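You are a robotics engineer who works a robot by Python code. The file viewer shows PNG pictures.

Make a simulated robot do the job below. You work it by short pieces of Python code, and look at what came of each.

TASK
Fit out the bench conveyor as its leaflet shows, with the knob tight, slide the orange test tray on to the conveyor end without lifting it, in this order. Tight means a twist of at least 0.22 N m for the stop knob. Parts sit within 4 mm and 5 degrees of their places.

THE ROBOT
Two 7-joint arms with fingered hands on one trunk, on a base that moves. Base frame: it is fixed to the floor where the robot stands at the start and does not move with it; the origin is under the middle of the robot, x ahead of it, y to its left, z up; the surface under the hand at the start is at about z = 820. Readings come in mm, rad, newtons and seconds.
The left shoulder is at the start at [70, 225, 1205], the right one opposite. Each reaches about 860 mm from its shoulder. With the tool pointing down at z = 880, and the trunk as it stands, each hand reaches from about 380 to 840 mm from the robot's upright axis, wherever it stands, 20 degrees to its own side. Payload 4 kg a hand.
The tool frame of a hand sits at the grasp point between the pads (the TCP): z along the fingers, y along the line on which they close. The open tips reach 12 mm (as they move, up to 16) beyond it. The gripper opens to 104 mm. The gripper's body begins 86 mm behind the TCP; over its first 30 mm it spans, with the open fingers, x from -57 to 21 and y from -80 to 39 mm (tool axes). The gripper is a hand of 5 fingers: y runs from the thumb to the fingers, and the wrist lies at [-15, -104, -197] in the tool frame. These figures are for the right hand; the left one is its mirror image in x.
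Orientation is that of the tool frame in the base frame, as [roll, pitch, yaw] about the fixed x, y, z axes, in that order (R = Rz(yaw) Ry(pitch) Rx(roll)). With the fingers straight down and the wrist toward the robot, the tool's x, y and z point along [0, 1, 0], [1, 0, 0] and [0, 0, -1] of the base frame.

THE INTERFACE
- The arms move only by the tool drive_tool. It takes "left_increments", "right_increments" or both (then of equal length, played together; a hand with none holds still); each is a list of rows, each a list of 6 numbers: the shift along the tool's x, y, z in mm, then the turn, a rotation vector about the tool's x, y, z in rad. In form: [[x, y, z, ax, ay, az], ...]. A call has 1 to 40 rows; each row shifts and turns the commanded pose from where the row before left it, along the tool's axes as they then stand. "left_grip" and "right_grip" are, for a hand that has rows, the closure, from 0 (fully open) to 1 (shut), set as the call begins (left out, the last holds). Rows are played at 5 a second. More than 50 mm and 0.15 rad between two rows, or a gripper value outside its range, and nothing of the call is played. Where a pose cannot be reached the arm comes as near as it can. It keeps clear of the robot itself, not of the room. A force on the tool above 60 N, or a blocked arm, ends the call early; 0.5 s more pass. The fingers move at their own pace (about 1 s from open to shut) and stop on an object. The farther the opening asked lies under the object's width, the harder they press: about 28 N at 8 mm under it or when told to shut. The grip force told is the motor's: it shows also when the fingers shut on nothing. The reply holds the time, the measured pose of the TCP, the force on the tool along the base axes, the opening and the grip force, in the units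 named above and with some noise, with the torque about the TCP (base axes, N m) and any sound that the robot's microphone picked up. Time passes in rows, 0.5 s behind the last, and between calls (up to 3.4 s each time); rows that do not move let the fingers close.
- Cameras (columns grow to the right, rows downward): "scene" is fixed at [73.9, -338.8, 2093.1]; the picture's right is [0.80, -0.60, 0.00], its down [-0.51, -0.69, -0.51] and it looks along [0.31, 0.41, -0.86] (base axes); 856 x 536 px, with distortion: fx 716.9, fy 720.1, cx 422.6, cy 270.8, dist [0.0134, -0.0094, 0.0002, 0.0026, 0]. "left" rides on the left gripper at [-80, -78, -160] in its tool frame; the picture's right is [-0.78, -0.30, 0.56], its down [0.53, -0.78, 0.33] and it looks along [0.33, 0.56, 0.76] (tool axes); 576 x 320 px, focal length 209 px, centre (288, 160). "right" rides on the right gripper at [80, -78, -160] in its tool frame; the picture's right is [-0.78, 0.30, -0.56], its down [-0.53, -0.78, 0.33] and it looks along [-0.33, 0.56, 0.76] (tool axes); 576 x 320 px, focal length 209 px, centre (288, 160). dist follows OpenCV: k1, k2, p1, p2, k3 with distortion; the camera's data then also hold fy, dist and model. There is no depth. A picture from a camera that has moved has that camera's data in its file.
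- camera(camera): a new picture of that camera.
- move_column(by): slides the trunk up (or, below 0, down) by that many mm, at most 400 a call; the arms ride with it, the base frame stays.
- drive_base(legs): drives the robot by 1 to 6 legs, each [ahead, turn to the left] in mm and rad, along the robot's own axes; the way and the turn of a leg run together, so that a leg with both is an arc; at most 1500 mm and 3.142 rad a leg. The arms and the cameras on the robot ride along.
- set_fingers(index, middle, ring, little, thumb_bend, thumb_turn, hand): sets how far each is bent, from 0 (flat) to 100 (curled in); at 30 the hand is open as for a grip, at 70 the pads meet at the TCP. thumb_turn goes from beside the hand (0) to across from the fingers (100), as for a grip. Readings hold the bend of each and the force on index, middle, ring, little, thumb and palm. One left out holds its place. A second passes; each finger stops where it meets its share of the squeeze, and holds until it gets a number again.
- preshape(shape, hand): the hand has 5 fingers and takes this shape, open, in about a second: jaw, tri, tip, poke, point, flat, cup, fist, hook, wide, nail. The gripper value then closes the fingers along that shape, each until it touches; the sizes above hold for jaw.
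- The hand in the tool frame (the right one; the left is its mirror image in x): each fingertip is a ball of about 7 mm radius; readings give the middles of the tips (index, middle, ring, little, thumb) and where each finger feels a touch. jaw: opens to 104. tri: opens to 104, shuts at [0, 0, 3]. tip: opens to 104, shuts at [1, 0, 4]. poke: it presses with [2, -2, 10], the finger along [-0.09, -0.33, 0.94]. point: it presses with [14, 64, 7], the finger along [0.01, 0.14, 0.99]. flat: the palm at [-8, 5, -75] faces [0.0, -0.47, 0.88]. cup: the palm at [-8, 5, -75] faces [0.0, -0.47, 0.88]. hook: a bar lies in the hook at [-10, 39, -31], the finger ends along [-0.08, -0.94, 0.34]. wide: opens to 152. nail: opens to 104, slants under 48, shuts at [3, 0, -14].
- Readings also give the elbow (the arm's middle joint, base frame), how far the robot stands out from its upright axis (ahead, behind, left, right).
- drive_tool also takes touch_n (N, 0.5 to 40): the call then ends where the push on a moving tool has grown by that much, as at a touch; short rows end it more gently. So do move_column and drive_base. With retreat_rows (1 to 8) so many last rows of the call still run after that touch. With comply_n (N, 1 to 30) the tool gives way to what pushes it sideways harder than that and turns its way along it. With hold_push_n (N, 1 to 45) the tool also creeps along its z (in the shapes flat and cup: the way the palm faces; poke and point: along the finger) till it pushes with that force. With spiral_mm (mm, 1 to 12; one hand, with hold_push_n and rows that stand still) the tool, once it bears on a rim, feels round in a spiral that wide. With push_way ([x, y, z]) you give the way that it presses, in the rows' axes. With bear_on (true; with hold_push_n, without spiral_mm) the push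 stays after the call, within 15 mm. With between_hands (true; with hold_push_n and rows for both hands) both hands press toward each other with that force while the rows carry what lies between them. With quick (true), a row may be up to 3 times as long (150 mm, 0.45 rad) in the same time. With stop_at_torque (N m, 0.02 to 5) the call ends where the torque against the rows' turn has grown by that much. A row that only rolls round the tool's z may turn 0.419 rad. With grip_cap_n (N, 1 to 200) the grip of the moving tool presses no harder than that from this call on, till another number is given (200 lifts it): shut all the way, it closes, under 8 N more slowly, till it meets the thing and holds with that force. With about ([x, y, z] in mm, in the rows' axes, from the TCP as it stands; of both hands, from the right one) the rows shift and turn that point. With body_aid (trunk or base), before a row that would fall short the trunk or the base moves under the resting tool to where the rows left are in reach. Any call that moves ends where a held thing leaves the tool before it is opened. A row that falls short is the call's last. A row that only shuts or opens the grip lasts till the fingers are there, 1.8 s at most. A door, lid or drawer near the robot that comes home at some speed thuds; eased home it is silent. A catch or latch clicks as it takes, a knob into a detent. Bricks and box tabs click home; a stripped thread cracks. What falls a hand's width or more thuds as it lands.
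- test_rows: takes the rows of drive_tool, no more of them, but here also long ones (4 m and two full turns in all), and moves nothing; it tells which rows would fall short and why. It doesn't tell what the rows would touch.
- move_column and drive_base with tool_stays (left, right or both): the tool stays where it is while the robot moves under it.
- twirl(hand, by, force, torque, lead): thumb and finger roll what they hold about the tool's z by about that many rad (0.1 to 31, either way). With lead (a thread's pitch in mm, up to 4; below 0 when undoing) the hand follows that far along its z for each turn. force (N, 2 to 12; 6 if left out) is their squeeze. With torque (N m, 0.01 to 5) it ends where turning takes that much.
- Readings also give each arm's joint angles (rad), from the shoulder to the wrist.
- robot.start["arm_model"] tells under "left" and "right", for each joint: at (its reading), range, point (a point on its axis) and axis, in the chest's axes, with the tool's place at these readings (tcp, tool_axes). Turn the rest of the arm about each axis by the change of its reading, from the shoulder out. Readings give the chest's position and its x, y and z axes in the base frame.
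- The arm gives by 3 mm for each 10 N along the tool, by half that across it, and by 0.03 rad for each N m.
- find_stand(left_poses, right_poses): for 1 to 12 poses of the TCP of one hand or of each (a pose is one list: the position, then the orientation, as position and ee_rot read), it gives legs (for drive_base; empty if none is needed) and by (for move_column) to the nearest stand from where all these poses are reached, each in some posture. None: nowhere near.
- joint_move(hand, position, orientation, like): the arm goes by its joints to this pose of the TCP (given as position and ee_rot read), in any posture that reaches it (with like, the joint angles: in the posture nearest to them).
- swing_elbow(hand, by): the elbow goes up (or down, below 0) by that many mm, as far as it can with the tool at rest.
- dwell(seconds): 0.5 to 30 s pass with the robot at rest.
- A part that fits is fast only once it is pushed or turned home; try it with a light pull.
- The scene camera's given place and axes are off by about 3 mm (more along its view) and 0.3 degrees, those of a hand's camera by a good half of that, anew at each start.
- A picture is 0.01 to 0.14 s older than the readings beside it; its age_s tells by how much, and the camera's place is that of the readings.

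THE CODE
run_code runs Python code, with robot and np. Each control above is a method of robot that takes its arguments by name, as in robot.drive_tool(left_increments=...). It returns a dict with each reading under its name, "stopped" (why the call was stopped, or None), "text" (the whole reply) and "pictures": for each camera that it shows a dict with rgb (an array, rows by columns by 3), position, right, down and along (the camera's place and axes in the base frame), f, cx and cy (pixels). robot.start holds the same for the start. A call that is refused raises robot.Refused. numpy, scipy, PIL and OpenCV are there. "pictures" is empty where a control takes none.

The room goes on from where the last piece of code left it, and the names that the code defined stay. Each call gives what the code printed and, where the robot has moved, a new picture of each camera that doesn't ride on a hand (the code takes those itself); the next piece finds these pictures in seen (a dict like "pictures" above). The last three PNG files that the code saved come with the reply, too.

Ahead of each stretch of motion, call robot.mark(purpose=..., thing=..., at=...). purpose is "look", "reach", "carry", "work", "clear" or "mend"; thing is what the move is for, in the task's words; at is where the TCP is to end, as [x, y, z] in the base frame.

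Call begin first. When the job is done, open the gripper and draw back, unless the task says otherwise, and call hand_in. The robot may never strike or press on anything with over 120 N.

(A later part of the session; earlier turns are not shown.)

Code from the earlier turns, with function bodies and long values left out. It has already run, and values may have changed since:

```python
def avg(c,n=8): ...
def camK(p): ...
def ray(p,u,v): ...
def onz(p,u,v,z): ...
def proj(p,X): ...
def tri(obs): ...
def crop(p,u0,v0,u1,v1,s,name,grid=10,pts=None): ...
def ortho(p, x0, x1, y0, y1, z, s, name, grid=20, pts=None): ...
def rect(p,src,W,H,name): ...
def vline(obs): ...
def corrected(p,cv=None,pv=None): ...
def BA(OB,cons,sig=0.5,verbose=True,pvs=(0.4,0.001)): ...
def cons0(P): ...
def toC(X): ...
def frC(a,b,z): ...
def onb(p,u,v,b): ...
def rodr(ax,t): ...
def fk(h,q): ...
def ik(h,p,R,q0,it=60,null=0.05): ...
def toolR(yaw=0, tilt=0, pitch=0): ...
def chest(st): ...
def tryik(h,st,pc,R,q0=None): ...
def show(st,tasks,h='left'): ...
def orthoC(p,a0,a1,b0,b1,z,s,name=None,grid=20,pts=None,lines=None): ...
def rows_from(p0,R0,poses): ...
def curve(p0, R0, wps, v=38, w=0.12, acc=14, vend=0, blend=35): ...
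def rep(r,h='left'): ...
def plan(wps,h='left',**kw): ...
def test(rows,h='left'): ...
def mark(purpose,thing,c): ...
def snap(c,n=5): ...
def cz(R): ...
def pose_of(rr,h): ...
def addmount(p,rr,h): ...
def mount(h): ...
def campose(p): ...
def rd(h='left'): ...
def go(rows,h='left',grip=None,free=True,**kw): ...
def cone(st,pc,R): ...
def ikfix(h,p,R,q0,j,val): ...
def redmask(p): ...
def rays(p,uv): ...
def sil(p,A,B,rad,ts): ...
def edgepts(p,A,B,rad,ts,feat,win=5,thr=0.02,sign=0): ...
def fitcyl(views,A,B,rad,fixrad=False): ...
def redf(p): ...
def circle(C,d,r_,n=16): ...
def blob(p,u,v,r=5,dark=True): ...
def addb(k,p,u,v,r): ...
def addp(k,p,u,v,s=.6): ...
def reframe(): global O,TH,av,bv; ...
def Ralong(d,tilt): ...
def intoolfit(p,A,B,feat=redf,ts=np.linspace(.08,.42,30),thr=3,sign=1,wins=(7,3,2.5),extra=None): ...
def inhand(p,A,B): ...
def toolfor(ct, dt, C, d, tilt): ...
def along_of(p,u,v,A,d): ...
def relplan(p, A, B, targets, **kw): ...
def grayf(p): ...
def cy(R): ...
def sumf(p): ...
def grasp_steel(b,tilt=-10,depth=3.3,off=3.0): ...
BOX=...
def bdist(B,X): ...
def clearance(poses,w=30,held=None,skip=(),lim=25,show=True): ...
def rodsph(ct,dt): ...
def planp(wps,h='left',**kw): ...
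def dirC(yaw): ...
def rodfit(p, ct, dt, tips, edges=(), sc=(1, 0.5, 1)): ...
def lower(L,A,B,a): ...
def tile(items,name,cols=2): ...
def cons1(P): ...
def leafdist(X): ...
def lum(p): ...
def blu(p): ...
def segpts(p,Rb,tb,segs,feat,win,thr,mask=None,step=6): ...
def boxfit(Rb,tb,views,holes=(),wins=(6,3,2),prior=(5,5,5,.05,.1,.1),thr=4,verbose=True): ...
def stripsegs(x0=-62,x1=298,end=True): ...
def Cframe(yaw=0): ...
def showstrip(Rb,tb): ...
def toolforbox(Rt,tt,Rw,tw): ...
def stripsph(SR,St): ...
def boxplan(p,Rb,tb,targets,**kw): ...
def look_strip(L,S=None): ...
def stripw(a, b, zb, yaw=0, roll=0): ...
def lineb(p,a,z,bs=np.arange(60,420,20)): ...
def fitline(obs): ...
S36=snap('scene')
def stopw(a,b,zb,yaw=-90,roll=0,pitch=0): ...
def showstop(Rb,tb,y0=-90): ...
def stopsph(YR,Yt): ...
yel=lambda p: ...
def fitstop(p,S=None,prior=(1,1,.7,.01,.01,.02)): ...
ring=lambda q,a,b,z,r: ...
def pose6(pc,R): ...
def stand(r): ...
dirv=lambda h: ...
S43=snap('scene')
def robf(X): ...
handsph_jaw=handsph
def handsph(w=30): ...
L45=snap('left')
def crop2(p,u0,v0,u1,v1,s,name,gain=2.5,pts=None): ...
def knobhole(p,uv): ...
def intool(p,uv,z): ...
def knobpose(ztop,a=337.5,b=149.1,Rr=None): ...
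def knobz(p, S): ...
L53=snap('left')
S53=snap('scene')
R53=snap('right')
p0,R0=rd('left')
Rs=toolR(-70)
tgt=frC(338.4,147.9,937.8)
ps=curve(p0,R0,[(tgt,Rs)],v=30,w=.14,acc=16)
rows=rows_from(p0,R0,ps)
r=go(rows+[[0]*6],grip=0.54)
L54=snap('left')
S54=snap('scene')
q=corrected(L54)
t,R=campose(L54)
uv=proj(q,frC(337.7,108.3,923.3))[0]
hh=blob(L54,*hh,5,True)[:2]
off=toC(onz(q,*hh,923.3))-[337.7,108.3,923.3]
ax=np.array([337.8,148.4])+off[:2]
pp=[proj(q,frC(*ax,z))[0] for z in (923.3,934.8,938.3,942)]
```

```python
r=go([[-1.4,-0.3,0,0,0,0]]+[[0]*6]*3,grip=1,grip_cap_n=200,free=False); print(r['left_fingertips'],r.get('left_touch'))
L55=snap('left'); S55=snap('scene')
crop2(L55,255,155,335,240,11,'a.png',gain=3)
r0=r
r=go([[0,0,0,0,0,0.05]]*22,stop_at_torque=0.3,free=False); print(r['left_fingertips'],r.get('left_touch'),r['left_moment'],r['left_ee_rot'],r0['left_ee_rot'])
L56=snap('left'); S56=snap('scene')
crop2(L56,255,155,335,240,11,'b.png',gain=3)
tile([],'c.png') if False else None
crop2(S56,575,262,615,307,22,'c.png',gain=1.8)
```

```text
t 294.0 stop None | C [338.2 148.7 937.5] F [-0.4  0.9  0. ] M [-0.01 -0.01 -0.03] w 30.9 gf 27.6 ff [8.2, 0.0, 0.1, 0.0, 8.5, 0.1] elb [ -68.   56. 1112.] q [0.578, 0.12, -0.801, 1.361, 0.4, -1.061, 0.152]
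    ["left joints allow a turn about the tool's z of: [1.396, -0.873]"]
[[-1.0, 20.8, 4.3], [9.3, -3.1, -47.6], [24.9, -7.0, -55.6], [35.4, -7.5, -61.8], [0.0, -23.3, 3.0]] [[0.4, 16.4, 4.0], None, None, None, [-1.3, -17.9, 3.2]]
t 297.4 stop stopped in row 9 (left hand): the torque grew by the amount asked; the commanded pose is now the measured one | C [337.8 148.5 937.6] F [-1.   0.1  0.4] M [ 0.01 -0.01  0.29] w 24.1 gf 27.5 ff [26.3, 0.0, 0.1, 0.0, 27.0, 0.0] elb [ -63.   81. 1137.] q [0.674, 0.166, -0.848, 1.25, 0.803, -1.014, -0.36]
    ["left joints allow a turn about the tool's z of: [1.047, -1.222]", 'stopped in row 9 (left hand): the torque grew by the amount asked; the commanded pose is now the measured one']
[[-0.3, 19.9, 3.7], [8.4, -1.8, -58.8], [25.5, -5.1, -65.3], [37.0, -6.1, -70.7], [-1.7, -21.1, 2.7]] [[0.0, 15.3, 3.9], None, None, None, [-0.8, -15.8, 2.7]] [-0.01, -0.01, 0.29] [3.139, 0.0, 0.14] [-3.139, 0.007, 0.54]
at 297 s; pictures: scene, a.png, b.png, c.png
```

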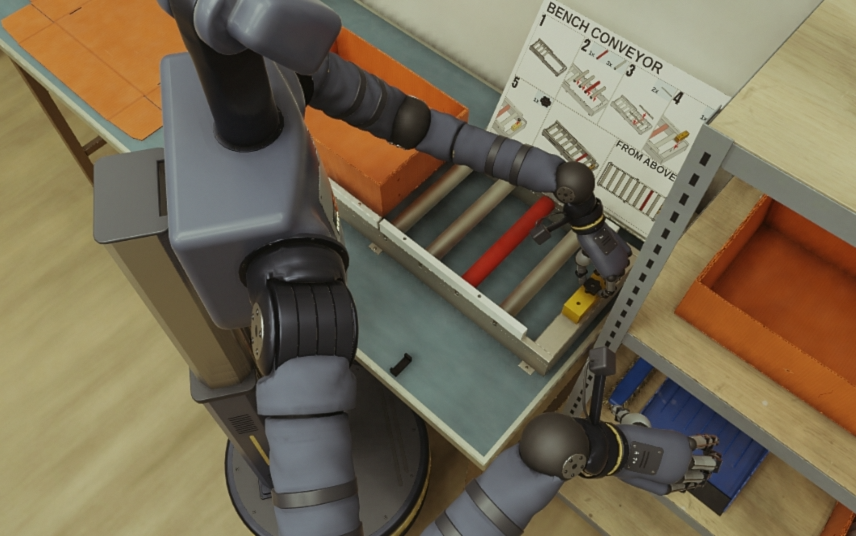

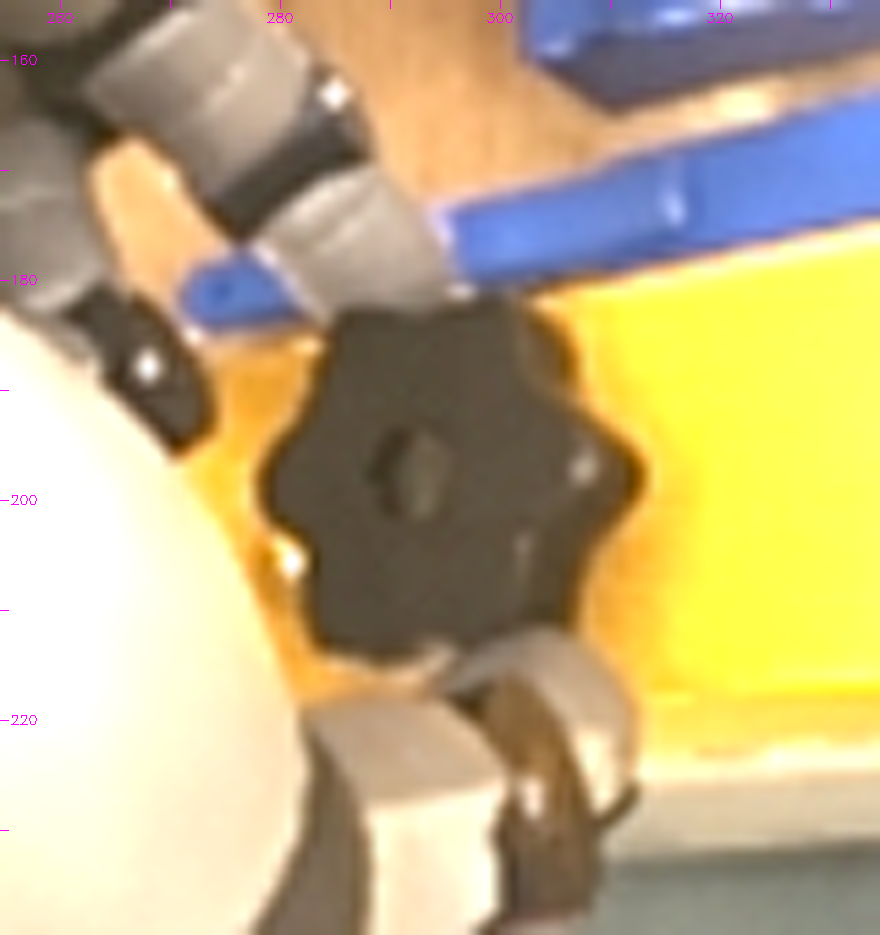

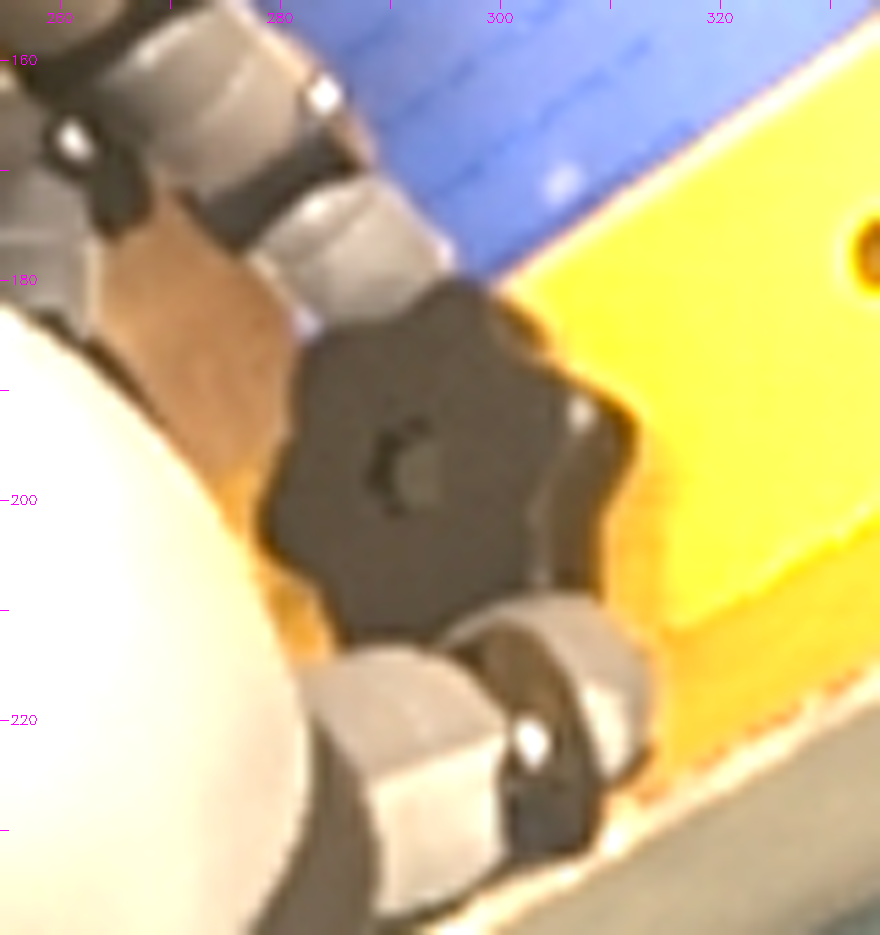

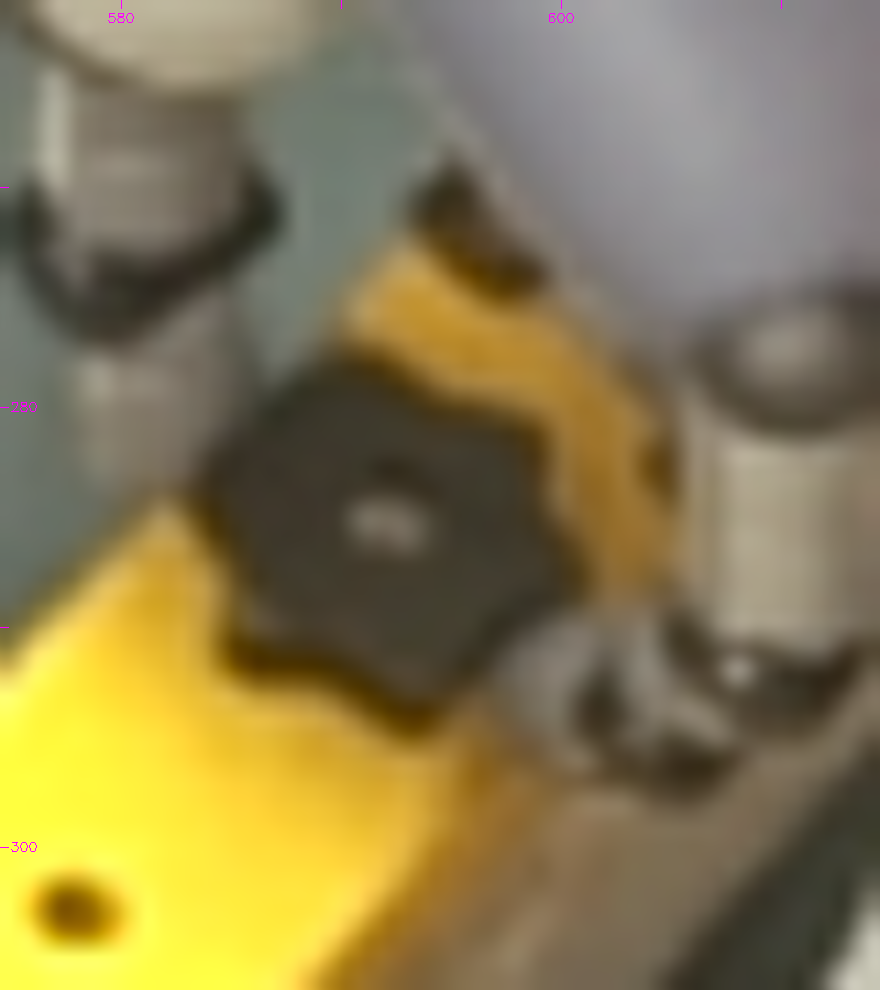

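```python
rr=robot.camera(camera='left'); print([k for k in rr if k!='pictures'], rr['text'][:300])
if 'left_moment' in rr:
    print([robot.camera(camera='left')['left_moment'] for _ in range(6)])
else:
    r=robot.dwell(seconds=0.5); rep(r,'left'); print(r['left_moment'],r['left_mean force'])
```

```text
['stopped', 'text', 'taken'] taken
t 297.9 stop None | C [337.8 148.3 937.5] F [-1.5 -0.7 -0.1] M [-0.02  0.01  0.34] w 24.1 gf 28.1 ff [26.7, 0.1, 0.0, 0.0, 27.7, 0.0] elb [ -63.   81. 1137.] q [0.674, 0.166, -0.848, 1.251, 0.801, -1.012, -0.36]
[0.01, 0.02, 0.34] [-0.74, 1.23, 0.32]
at 298 s; pictures: scene
```

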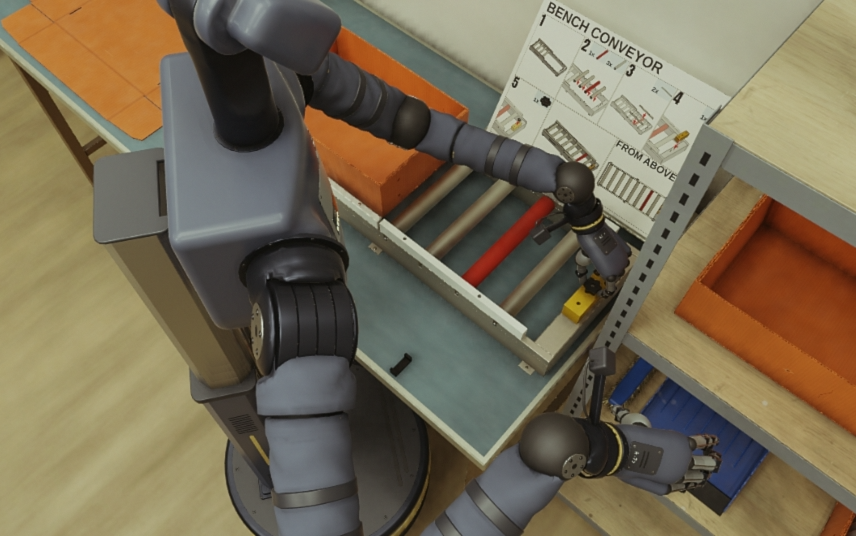

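```python
qs=corrected(S56)
crop(S56,360,90,490,230,7,'a.png',pts=[proj(qs,frC(-78,b,z))[0] for b in (19,279) for z in (895,1001)])
crop(L45,300,40,420,140,8,'b.png',pts=[proj(corrected(L45),frC(a,b,z))[0] for a,b in ((-78,279),(-83,274)) for z in (895,1001)])
st=(-13.5,-304,-35.2,1380)
for tl in (0,-15,-25):
    Rt=toolR(-90,tl)
    show(st,{'mid':((120,170,1025),Rt),'hov':((-72,150,1030),Rt),'in':((-72,150,965),Rt),'half':((130,150,965),Rt),'end':((330,150,965),Rt)})
print('tray corners top',[toC(onz(corrected(S43),u,v,1001)).round() for u,v in [(335,23),(468,109)]],[toC(onz(corrected(S36),u,v,1001)).round() for u,v in [(247.5,84),(380,185),(335,23),(468,109)]])
```

```text
stand (-13.5, -304, -35.2, 1380)
  mid  err 0 [ 0.5  0.8 -0.7  2.   1.1 -1.1 -0.2] mg 0.52 j4 elb [-284.  113. 1180.] d 382
  hov  err 0 [-0.1  1.7 -0.6  2.2  1.7 -0.4 -0.6] mg 0.30 j4 elb [-414.   88. 1411.] d 322
  in   err 0 [-0.2  1.5 -0.6  2.1  1.5 -0.4 -0.6] mg 0.43 j4 elb [-419.   79. 1336.] d 357
  half err 0 [ 0.3  0.7 -0.7  1.9  0.9 -1.  -0.2] mg 0.60 j4 elb [-275.   88. 1149.] d 401
  end  err 0 [ 0.7  0.3 -1.   1.4  0.8 -1.  -0.2] mg 0.65 j2 elb [ -80.  108. 1151.] d 523
stand (-13.5, -304, -35.2, 1380)
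  mid  err 0 [ 0.2  0.9 -0.5  2.   1.2 -0.8 -0.4] mg 0.51 j4 elb [-324.   79. 1173.] d 379
  hov  err 0 [-0.4  1.9 -0.5  2.1  0.6  0.3  0.4] mg 0.38 j4 elb [-388.  108. 1451.] d 345
  in   err 0 [-0.7  1.1  0.1  2.   1.9 -0.6 -1.2] mg 0.45 j1 elb [-444.  -20. 1247.] d 384
  half err 0 [ 0.2  0.8 -0.6  1.9  1.1 -0.7 -0.5] mg 0.60 j4 elb [-315.   65. 1154.] d 402
  end  err 0 [ 0.6  0.3 -0.8  1.5  0.9 -0.8 -0.3] mg 0.72 j2 elb [-122.   86. 1122.] d 505
stand (-13.5, -304, -35.2, 1380)
  mid  err 0 [ 0.1  1.  -0.5  2.   1.5 -0.5 -0.7] mg 0.54 j4 elb [-346.   72. 1186.] d 387
  hov  err 0 [-0.3  1.8 -0.7  2.   0.6  0.5  0.4] mg 0.46 j4 elb [-406.   95. 1424.] d 367
  in   err 0 [-0.2  1.5 -0.8  1.9  0.3  0.5  0.5] mg 0.63 j4 elb [-421.   78. 1344.] d 409
  half err 0 [ 0.2  0.9 -0.7  1.9  1.5 -0.4 -0.8] mg 0.64 j4 elb [-334.   71. 1174.] d 413
  end  err 0 [ 0.5  0.4 -0.9  1.5  1.  -0.5 -0.5] mg 0.77 j2 elb [-146.   80. 1115.] d 504
tray corners top [array([-461.,  276., 1001.]), array([ -78.,  279., 1001.])] [array([-465.,   24., 1001.]), array([ -77.,   20., 1001.]), array([-461.,  276., 1001.]), array([ -78.,  279., 1001.])]
at 298 s; pictures: a.png, b.png
```

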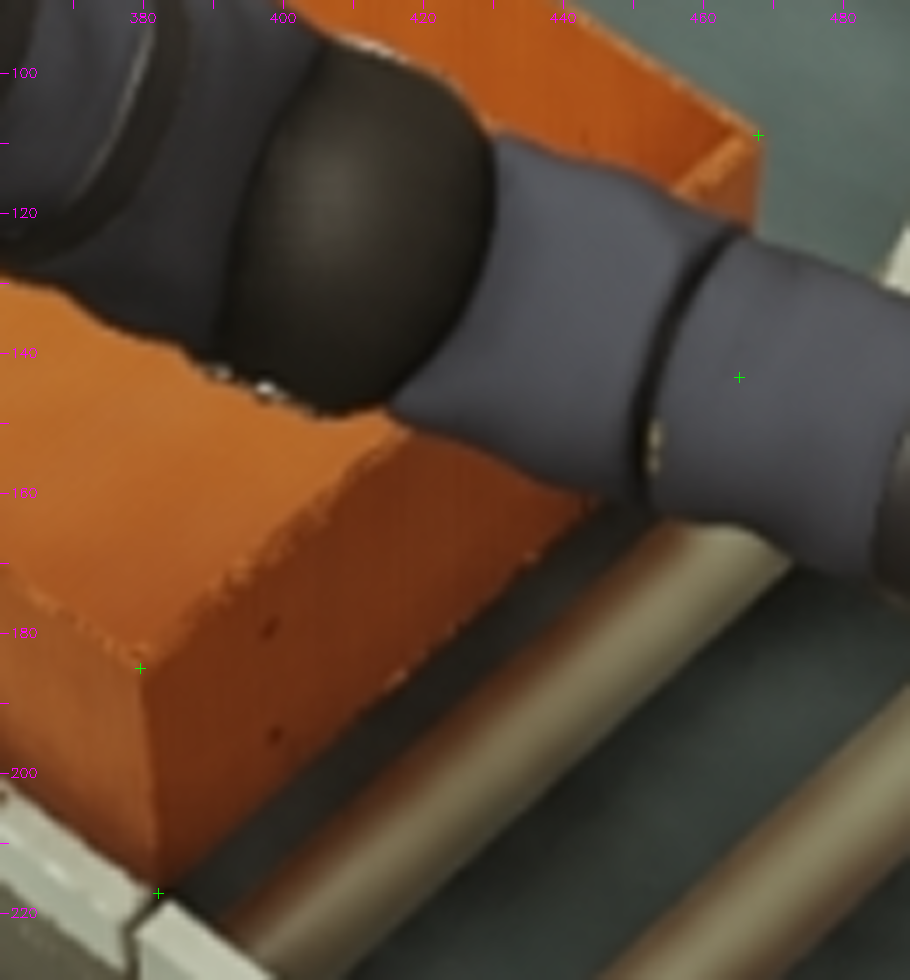

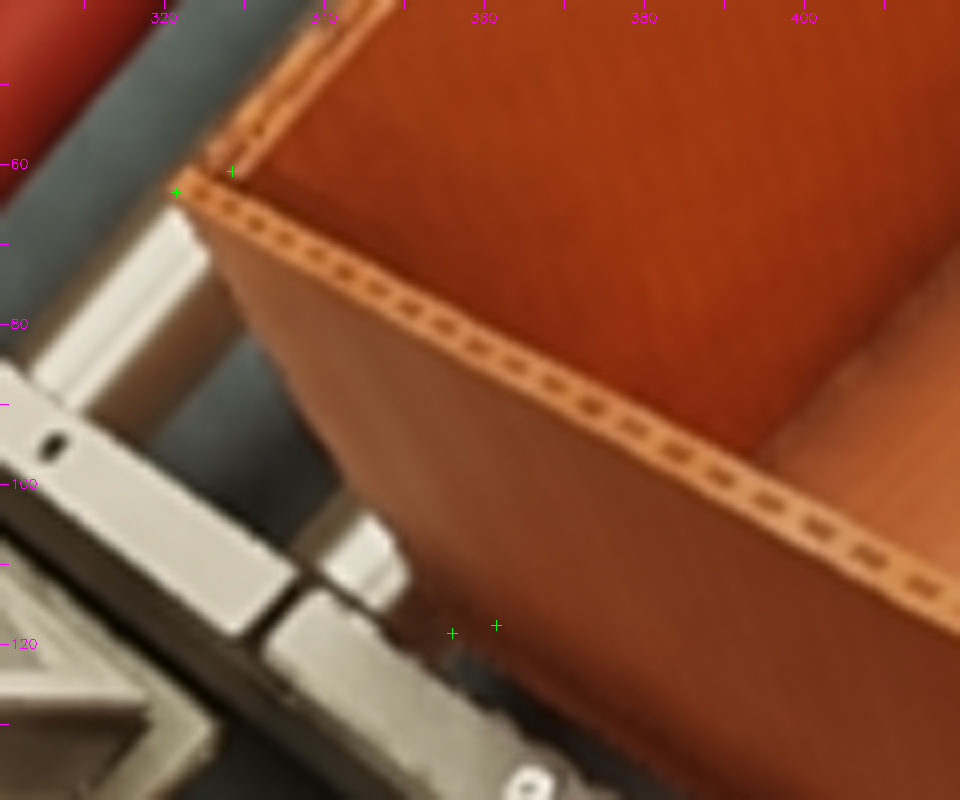

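```python
BOX['knob']=(320,356,131,166,923,940)
Rt=toolR(-105,-8)
def thumbpose(a_in,b,z,Rr=None,h=22):
    # the thumb's ball touches the wall's inner face at (a_in,b,z)
    Rr=Rt if Rr is None else Rr
    return toC(frC(a_in-7,b,z)-Rr@np.array([0,-h,3.]))
hov=thumbpose(-97,158,1028); pin=thumbpose(-97,158,957); pend=thumbpose(314,152,957)
print(hov,pin,pend)
p0,R0=rd('left'); c0=toC(p0)
way=[((c0[0],c0[1],975),R0),((200,165,1022),toolR(-98,-4)),(hov,Rt)]
rows,ps=planp(way,v=44,w=.1,acc=12)
clearance(ps,w=48,lim=25,skip=('knob',))
allps=ps+[(frC(*pin),Rt)]+[(frC(*(pin+(pend-pin)*k/8)),Rt) for k in range(1,9)]+[(frC(*(pend+[0,0,70])),Rt)]
test(rows_from(p0,R0,allps)); print(len(rows))
```

```text
[ -83.35973162  152.46945676 1034.03261243] [-83.35973162 152.46945676 963.03261243] [327.64026838 146.46945676 963.03261243]
   ('hand', 'stud') (np.float64(20.2), 0, [0.0, -31.0, 3.0])
   ('hand', 'shelf') (np.float64(21.9), 1, [-7.0, 45.0, -35.0])
   ('hand', 'stop') (np.float64(14.1), 0, [0.0, 31.0, 4.0])
   ('hand', 'tray') (np.float64(18.4), 12, [0.0, -31.0, 3.0])
25 rows: every row is in reach
left fingertips at the last pose, as now bent (base frame): [[711.0, -15.0, 1033.0], [721.0, 15.0, 1092.0], [738.0, 18.0, 1097.0], [750.0, 18.0, 1102.0], [713.0, 26.0, 1028.0]]
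15
at 298 s; pictures: scene
```

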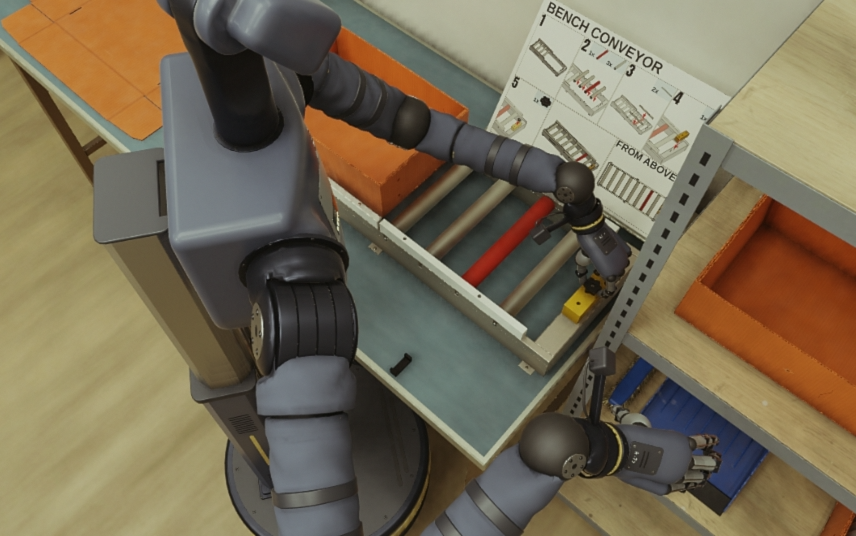

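```python
hov=hov+[2,0,0]; pin=pin+[2,0,0]
way=[((c0[0],c0[1],975),R0),((200,165,1022),toolR(-98,-4)),(hov,Rt)]
mark('clear','stop knob',[c0[0],c0[1],975])
r=go([[0]*6],grip=0.54,free=False); print(r['left_fingertips'])
L57=snap('left')
p0,R0=rd('left'); c0=toC(p0); way[0]=((c0[0],c0[1],975),R0)
rows,ps=planp(way,v=44,w=.1,acc=12)
mark('reach','orange test tray',pin)
r=go(rows)
r=robot.preshape(shape='jaw',hand='left'); rep(r,'left')
handsph_tip=handsph; handsph=handsph_jaw
L58=snap('left'); S58=snap('scene')
crop(L58,0,0,576,320,2,'a.png',pts=[proj(corrected(L58),frC(a,b,1001))[0] for a in (-77.5,-83) for b in (19,80,150,279)])
crop2(L57,255,155,335,240,11,'b.png',gain=3)
crop2(S58,555,255,625,330,13,'c.png',gain=1.6)
```

```text
t 299.4 stop None | C [338.1 148.6 937.4] F [-0.5 -0.5 -0.1] M [ 0.    0.   -0.01] w 48.3 gf 0.1 ff [0.0, 0.0, 0.0, 0.0, 0.1, 0.1] elb [ -64.   83. 1133.] q [0.677, 0.166, -0.848, 1.246, 0.81, -1.014, -0.372]
    ["left joints allow a turn about the tool's z of: [1.047, -1.222]"]
[[0.4, 32.1, 4.1], [7.3, -2.9, -48.4], [25.1, -7.1, -57.3], [36.4, -8.5, -61.9], [-0.9, -32.0, 3.6]]
t 302.9 stop None | C [ -83.1  152.2 1034.8] F [-0.7  0.5 -0.4] M [-0.02 -0.01  0.01] w 48.3 gf 0.1 ff [0.0, 0.0, 0.0, 0.0, 0.0, 0.0] elb [-445.   15. 1285.] q [-0.74, 1.222, 0.367, 2.075, 1.874, -0.922, -1.176]
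    ["left joints allow a turn about the tool's z of: [2.793, -1.396]"]
t 303.9 stop None | C [ -83.3  152.  1034.8] F [-0.1  1.5  0. ] M [-0.   -0.02  0.01] w 93.3 gf 0.1 ff [0.0, 0.0, 0.0, 0.0, 0.1, 0.0] elb [-442.   18. 1290.] q [-0.738, 1.225, 0.365, 2.075, 1.874, -0.922, -1.173]
at 308 s; pictures: scene, a.png, b.png, c.png
```

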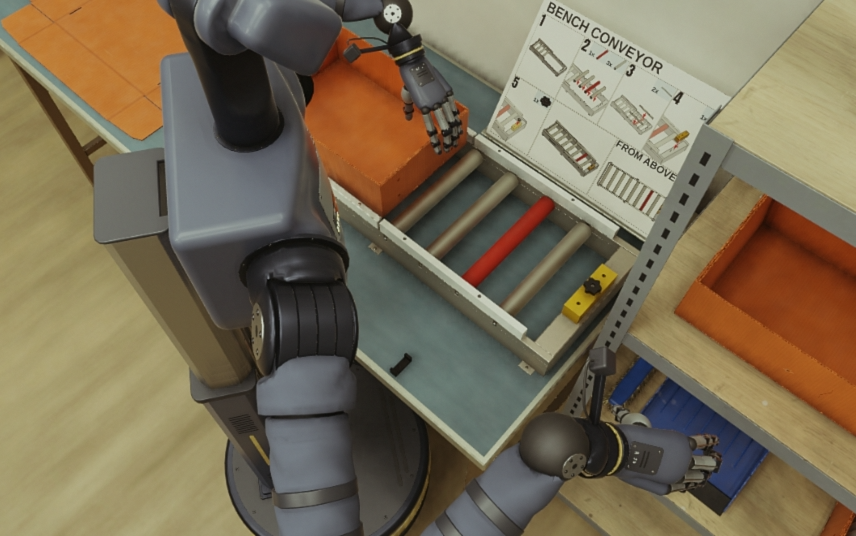

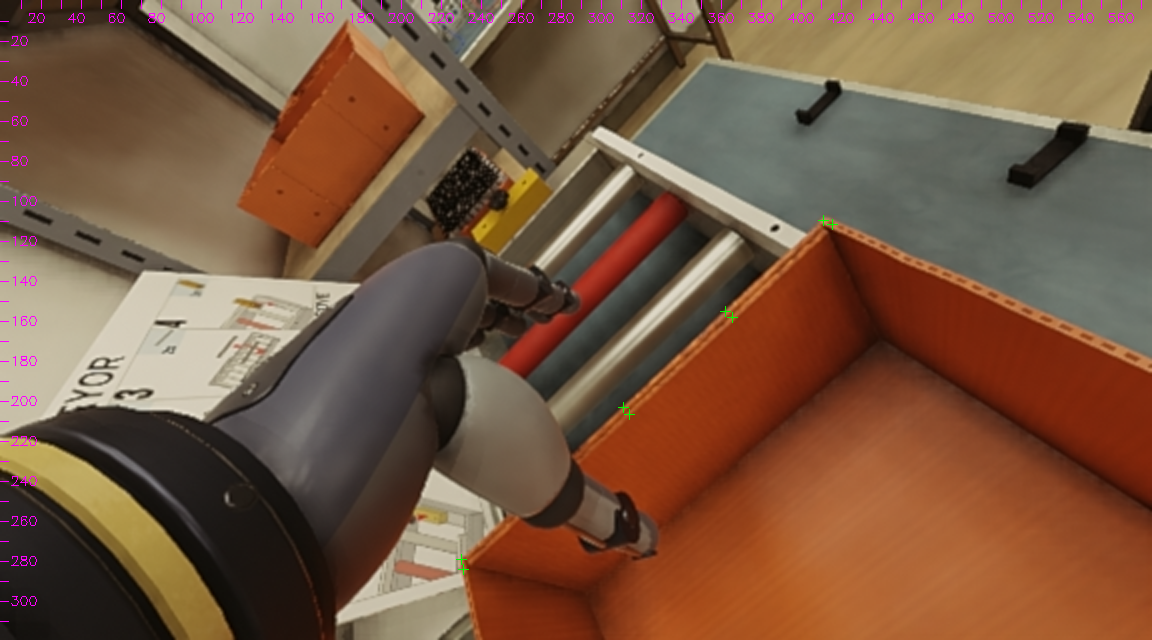

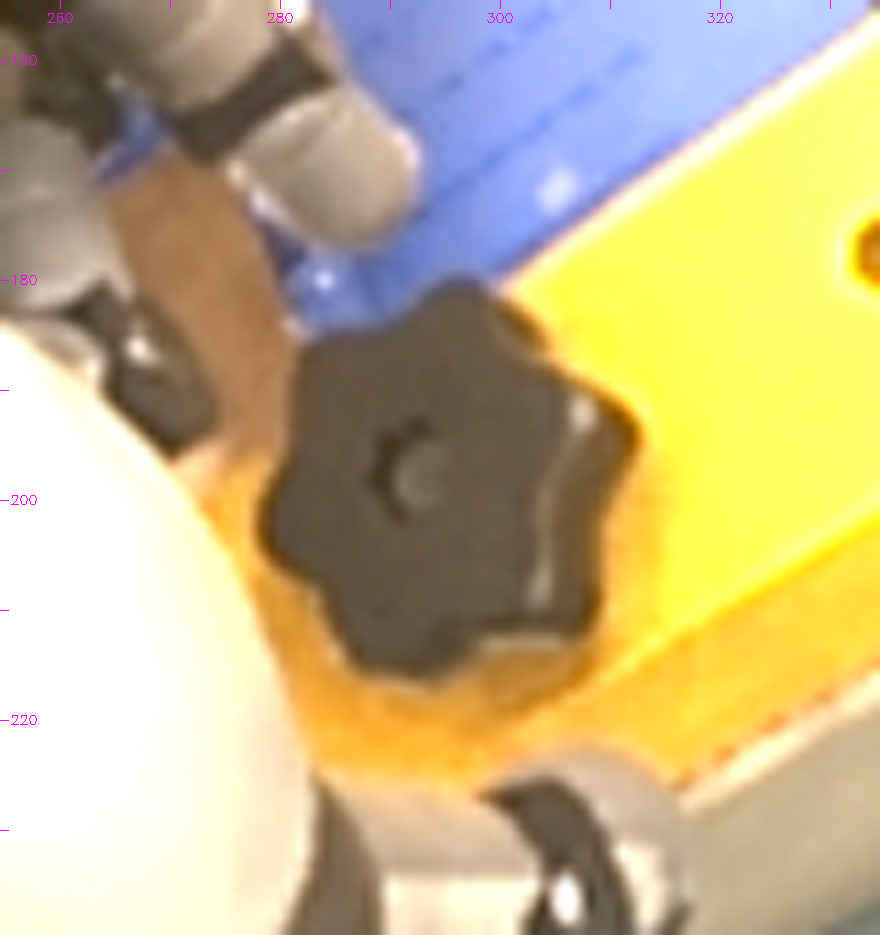

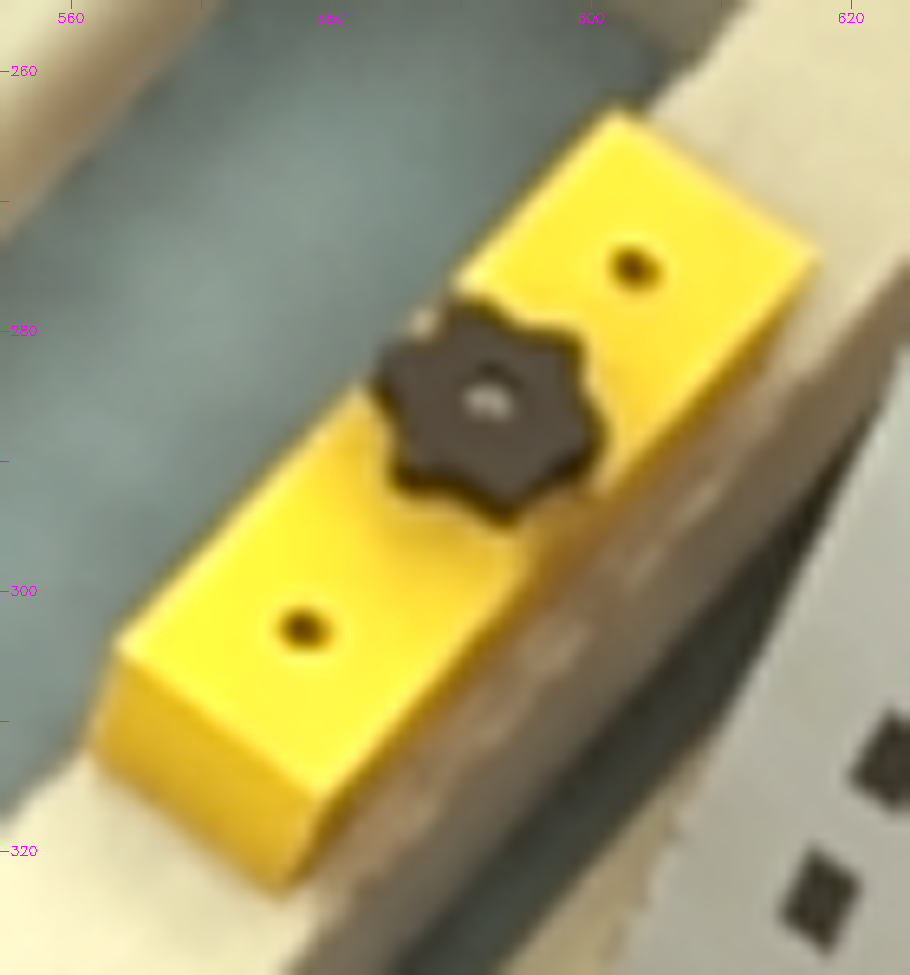

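```python
crop(S58,360,120,660,390,3.6,'a.png')
p0,R0=rd('left')
pin=np.array([-80.5,152.5,963.])
rows,ps=planp([(pin,Rt)],v=24,acc=10)
test(rows)
r=go(rows,grip=0.71); print(r['left_fingertips'],r.get('left_touch'))
mark('work','orange test tray',pend)
p0,R0=rd('left')
rows=rows_from(p0,R0,[(frC(pin[0]+k,152.3,963),Rt) for k in np.arange(5,71,5)])
r=go(rows,touch_n=8,free=False); print(r['left_fingertips'],r.get('left_touch'))
L59=snap('left'); S59=snap('scene')
crop(L59,0,0,576,320,2,'b.png')
```

```text
6 rows: every row is in reach
left fingertips at the last pose, as now bent (base frame): [[628.0, 351.0, 967.0], [645.0, 346.0, 968.0], [662.0, 344.0, 972.0], [677.0, 349.0, 990.0], [641.0, 463.0, 954.0]]
t 312.5 stop None | C [-79.4 152.4 963.7] F [-0.2  0.6 -0.4] M [-0.01 -0.01 -0.02] w 31.9 gf 17.3 ff [0.1, 0.0, 0.0, 0.1, 0.0, 0.1] elb [-429.   23. 1261.] q [-0.503, 1.18, -0.012, 1.932, 1.836, -0.829, -1.299]
    ["left joints allow a turn about the tool's z of: [2.618, -0.524]"]
[[-5.8, 21.1, 2.9], [11.0, 22.0, 3.5], [28.2, 23.6, -0.4], [42.4, 24.7, -12.5], [0.8, -18.1, 1.8]] None
t 315.6 stop None | C [-10.1 152.2 962.2] F [-0.3 -1.  -0.3] M [-0.   -0.02  0.01] w 30.4 gf 0.0 ff [0.0, 0.0, 0.1, 0.1, 0.0, 0.0] elb [-392.   43. 1209.] q [-0.148, 1.056, -0.283, 1.937, 1.606, -0.881, -1.068]
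    ["left joints allow a turn about the tool's z of: [2.793, -2.618]"]
[[-6.0, 22.0, 4.1], [11.1, 22.0, 3.7], [28.2, 23.6, -0.4], [42.4, 24.7, -12.5], [0.0, -23.6, 2.7]] None
at 316 s; pictures: scene, a.png, b.png
```

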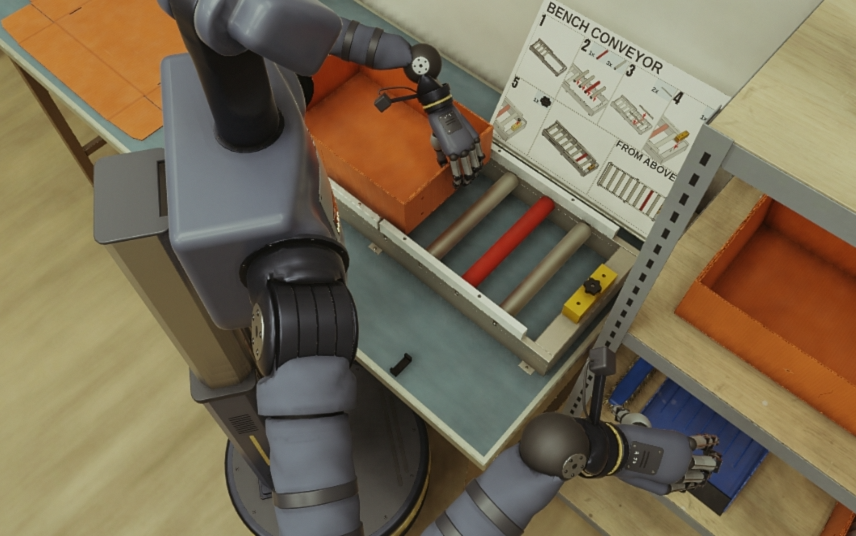

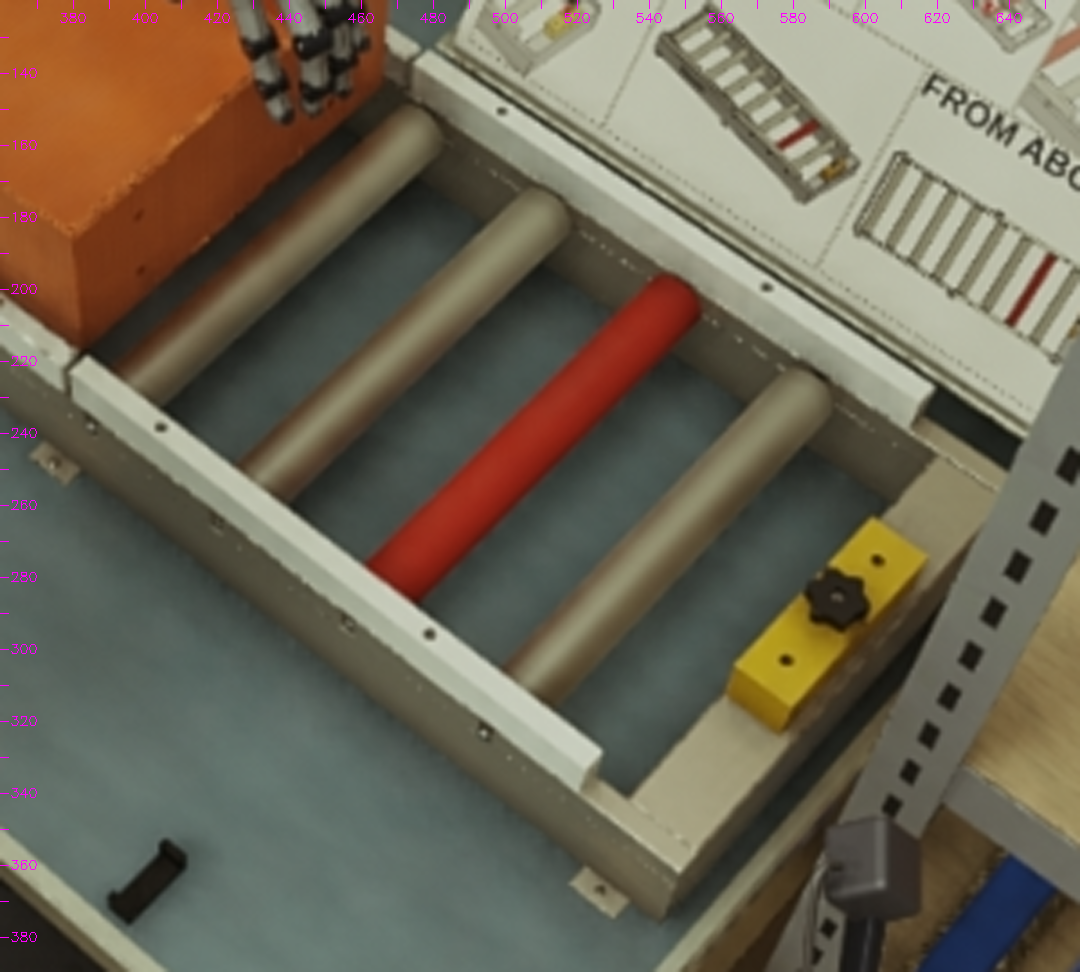

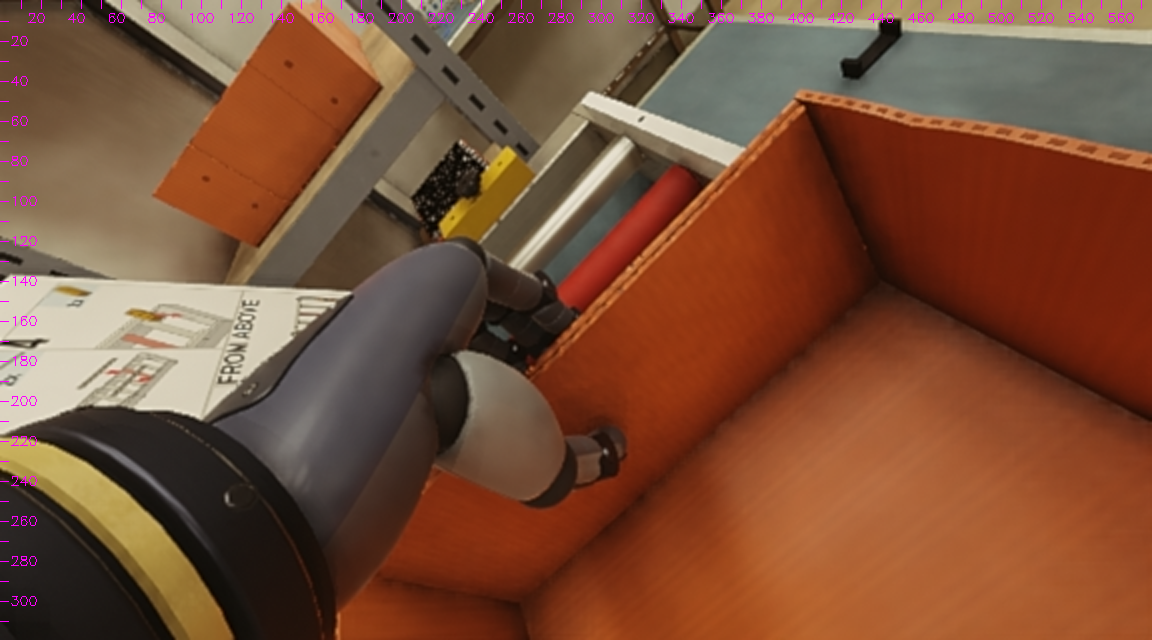

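```python
qs=corrected(S59); q=corrected(L59)
crop(S59,385,105,515,245,7,'a.png',pts=[proj(qs,frC(-18,b,z))[0] for b in (20,279) for z in (895,1001)])
crop(L59,260,30,440,200,5.5,'b.png',pts=[proj(q,frC(-18,b,1001))[0] for b in (20,60,100,140)])
print([toC(onz(qs,u,v,1001)).round(1) for u,v in [(404.5,203.5),(493.5,125.5)]])
print([toC(onz(q,u,v,1001)).round(1) for u,v in [(400,45),(397,48),(335,112),(264,186)]])
```

```text
[array([ -13.6,   19.2, 1001. ]), array([ -11. ,  279.4, 1001. ])]
[array([ -10.7,   13.3, 1001. ]), array([ -10.7,   15.9, 1001. ]), array([ -10.7,   75.2, 1001. ]), array([ -11.3,  153. , 1001. ])]
at 316 s; pictures: a.png, b.png
```

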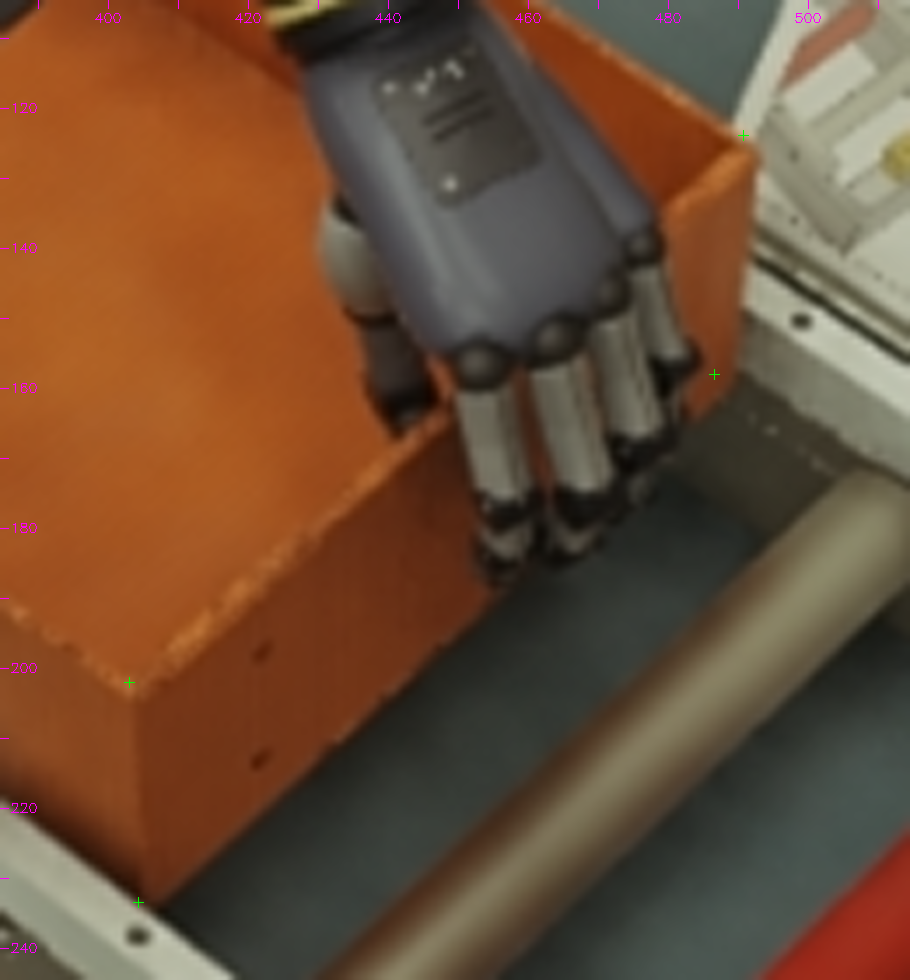

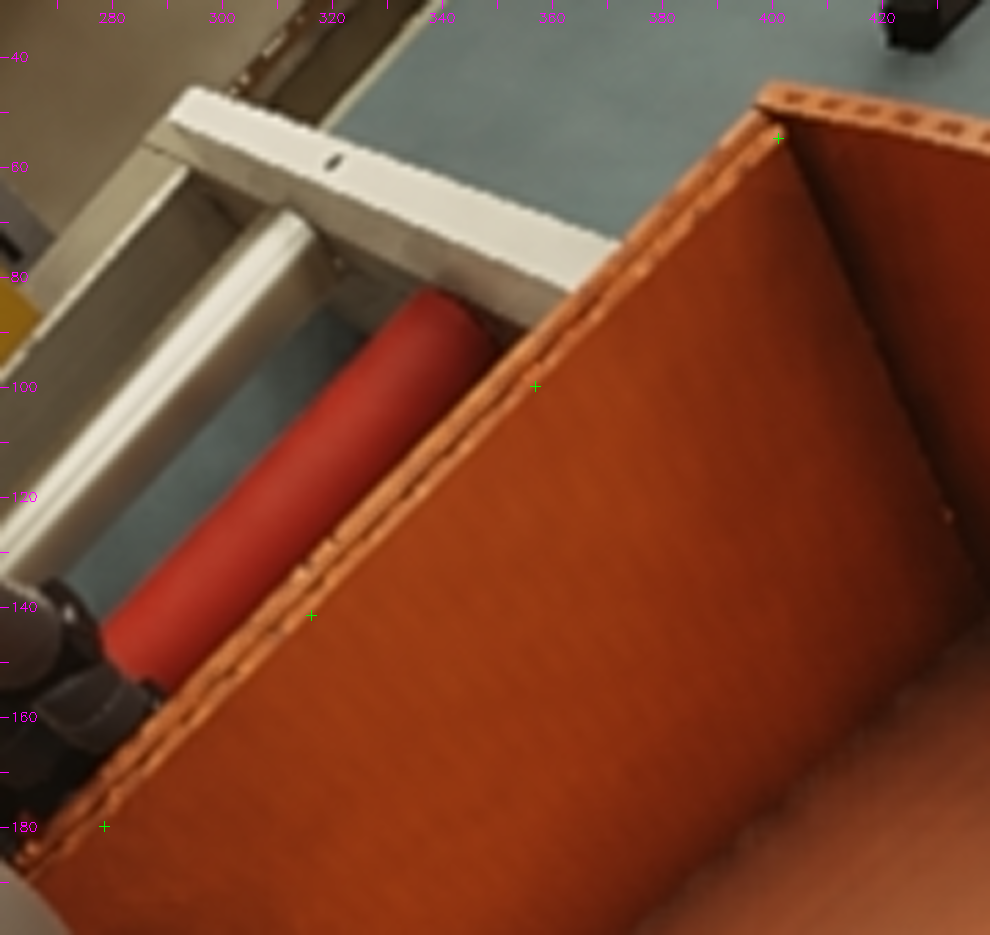

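```python
p0,R0=rd('left'); c0=toC(p0)
ps=[(frC(a,151.5,963),Rt) for a in np.linspace(c0[0],314,28)[1:]]
rows=rows_from(p0,R0,ps); test(rows); clearance(ps,w=30,lim=25,skip=('tray',))
r=go(rows,touch_n=5,free=False); print(r['left_fingertips'],r.get('left_touch'))
L60=snap('left'); S60=snap('scene')
crop(L60,0,0,576,320,2,'b.png')
crop(S60,490,200,660,360,6,'a.png')
```

```text
27 rows: every row is in reach
left fingertips at the last pose, as now bent (base frame): [[708.0, -3.0, 963.0], [725.0, -4.0, 963.0], [742.0, -5.0, 967.0], [756.0, -6.0, 979.0], [717.0, 42.0, 958.0]]
   ('hand', 'knob') (np.float64(15.6), 25, [-6.0, 22.0, 4.0])
   ('hand', 'stud') (np.float64(20.8), 26, [-6.0, 22.0, 4.0])
t 328.9 stop None | C [314.3 151.4 965.3] F [-0.8 -0.4  1. ] M [-0.01  0.02  0.02] w 29.2 gf 0.0 ff [0.0, 0.0, 0.1, 0.0, 0.8, 0.0] elb [-102.   90. 1124.] q [0.623, 0.258, -0.742, 1.351, 1.056, -1.04, -0.696]
    ["left joints allow a turn about the tool's z of: [1.396, -1.396]"]
[[-6.0, 22.0, 4.1], [11.1, 22.0, 3.7], [28.2, 23.6, -0.4], [42.4, 24.7, -12.5], [0.0, -23.6, 2.7]] [None, None, None, None, [1.4, -16.0, 5.2]]
at 329 s; pictures: scene, b.png, a.png
```

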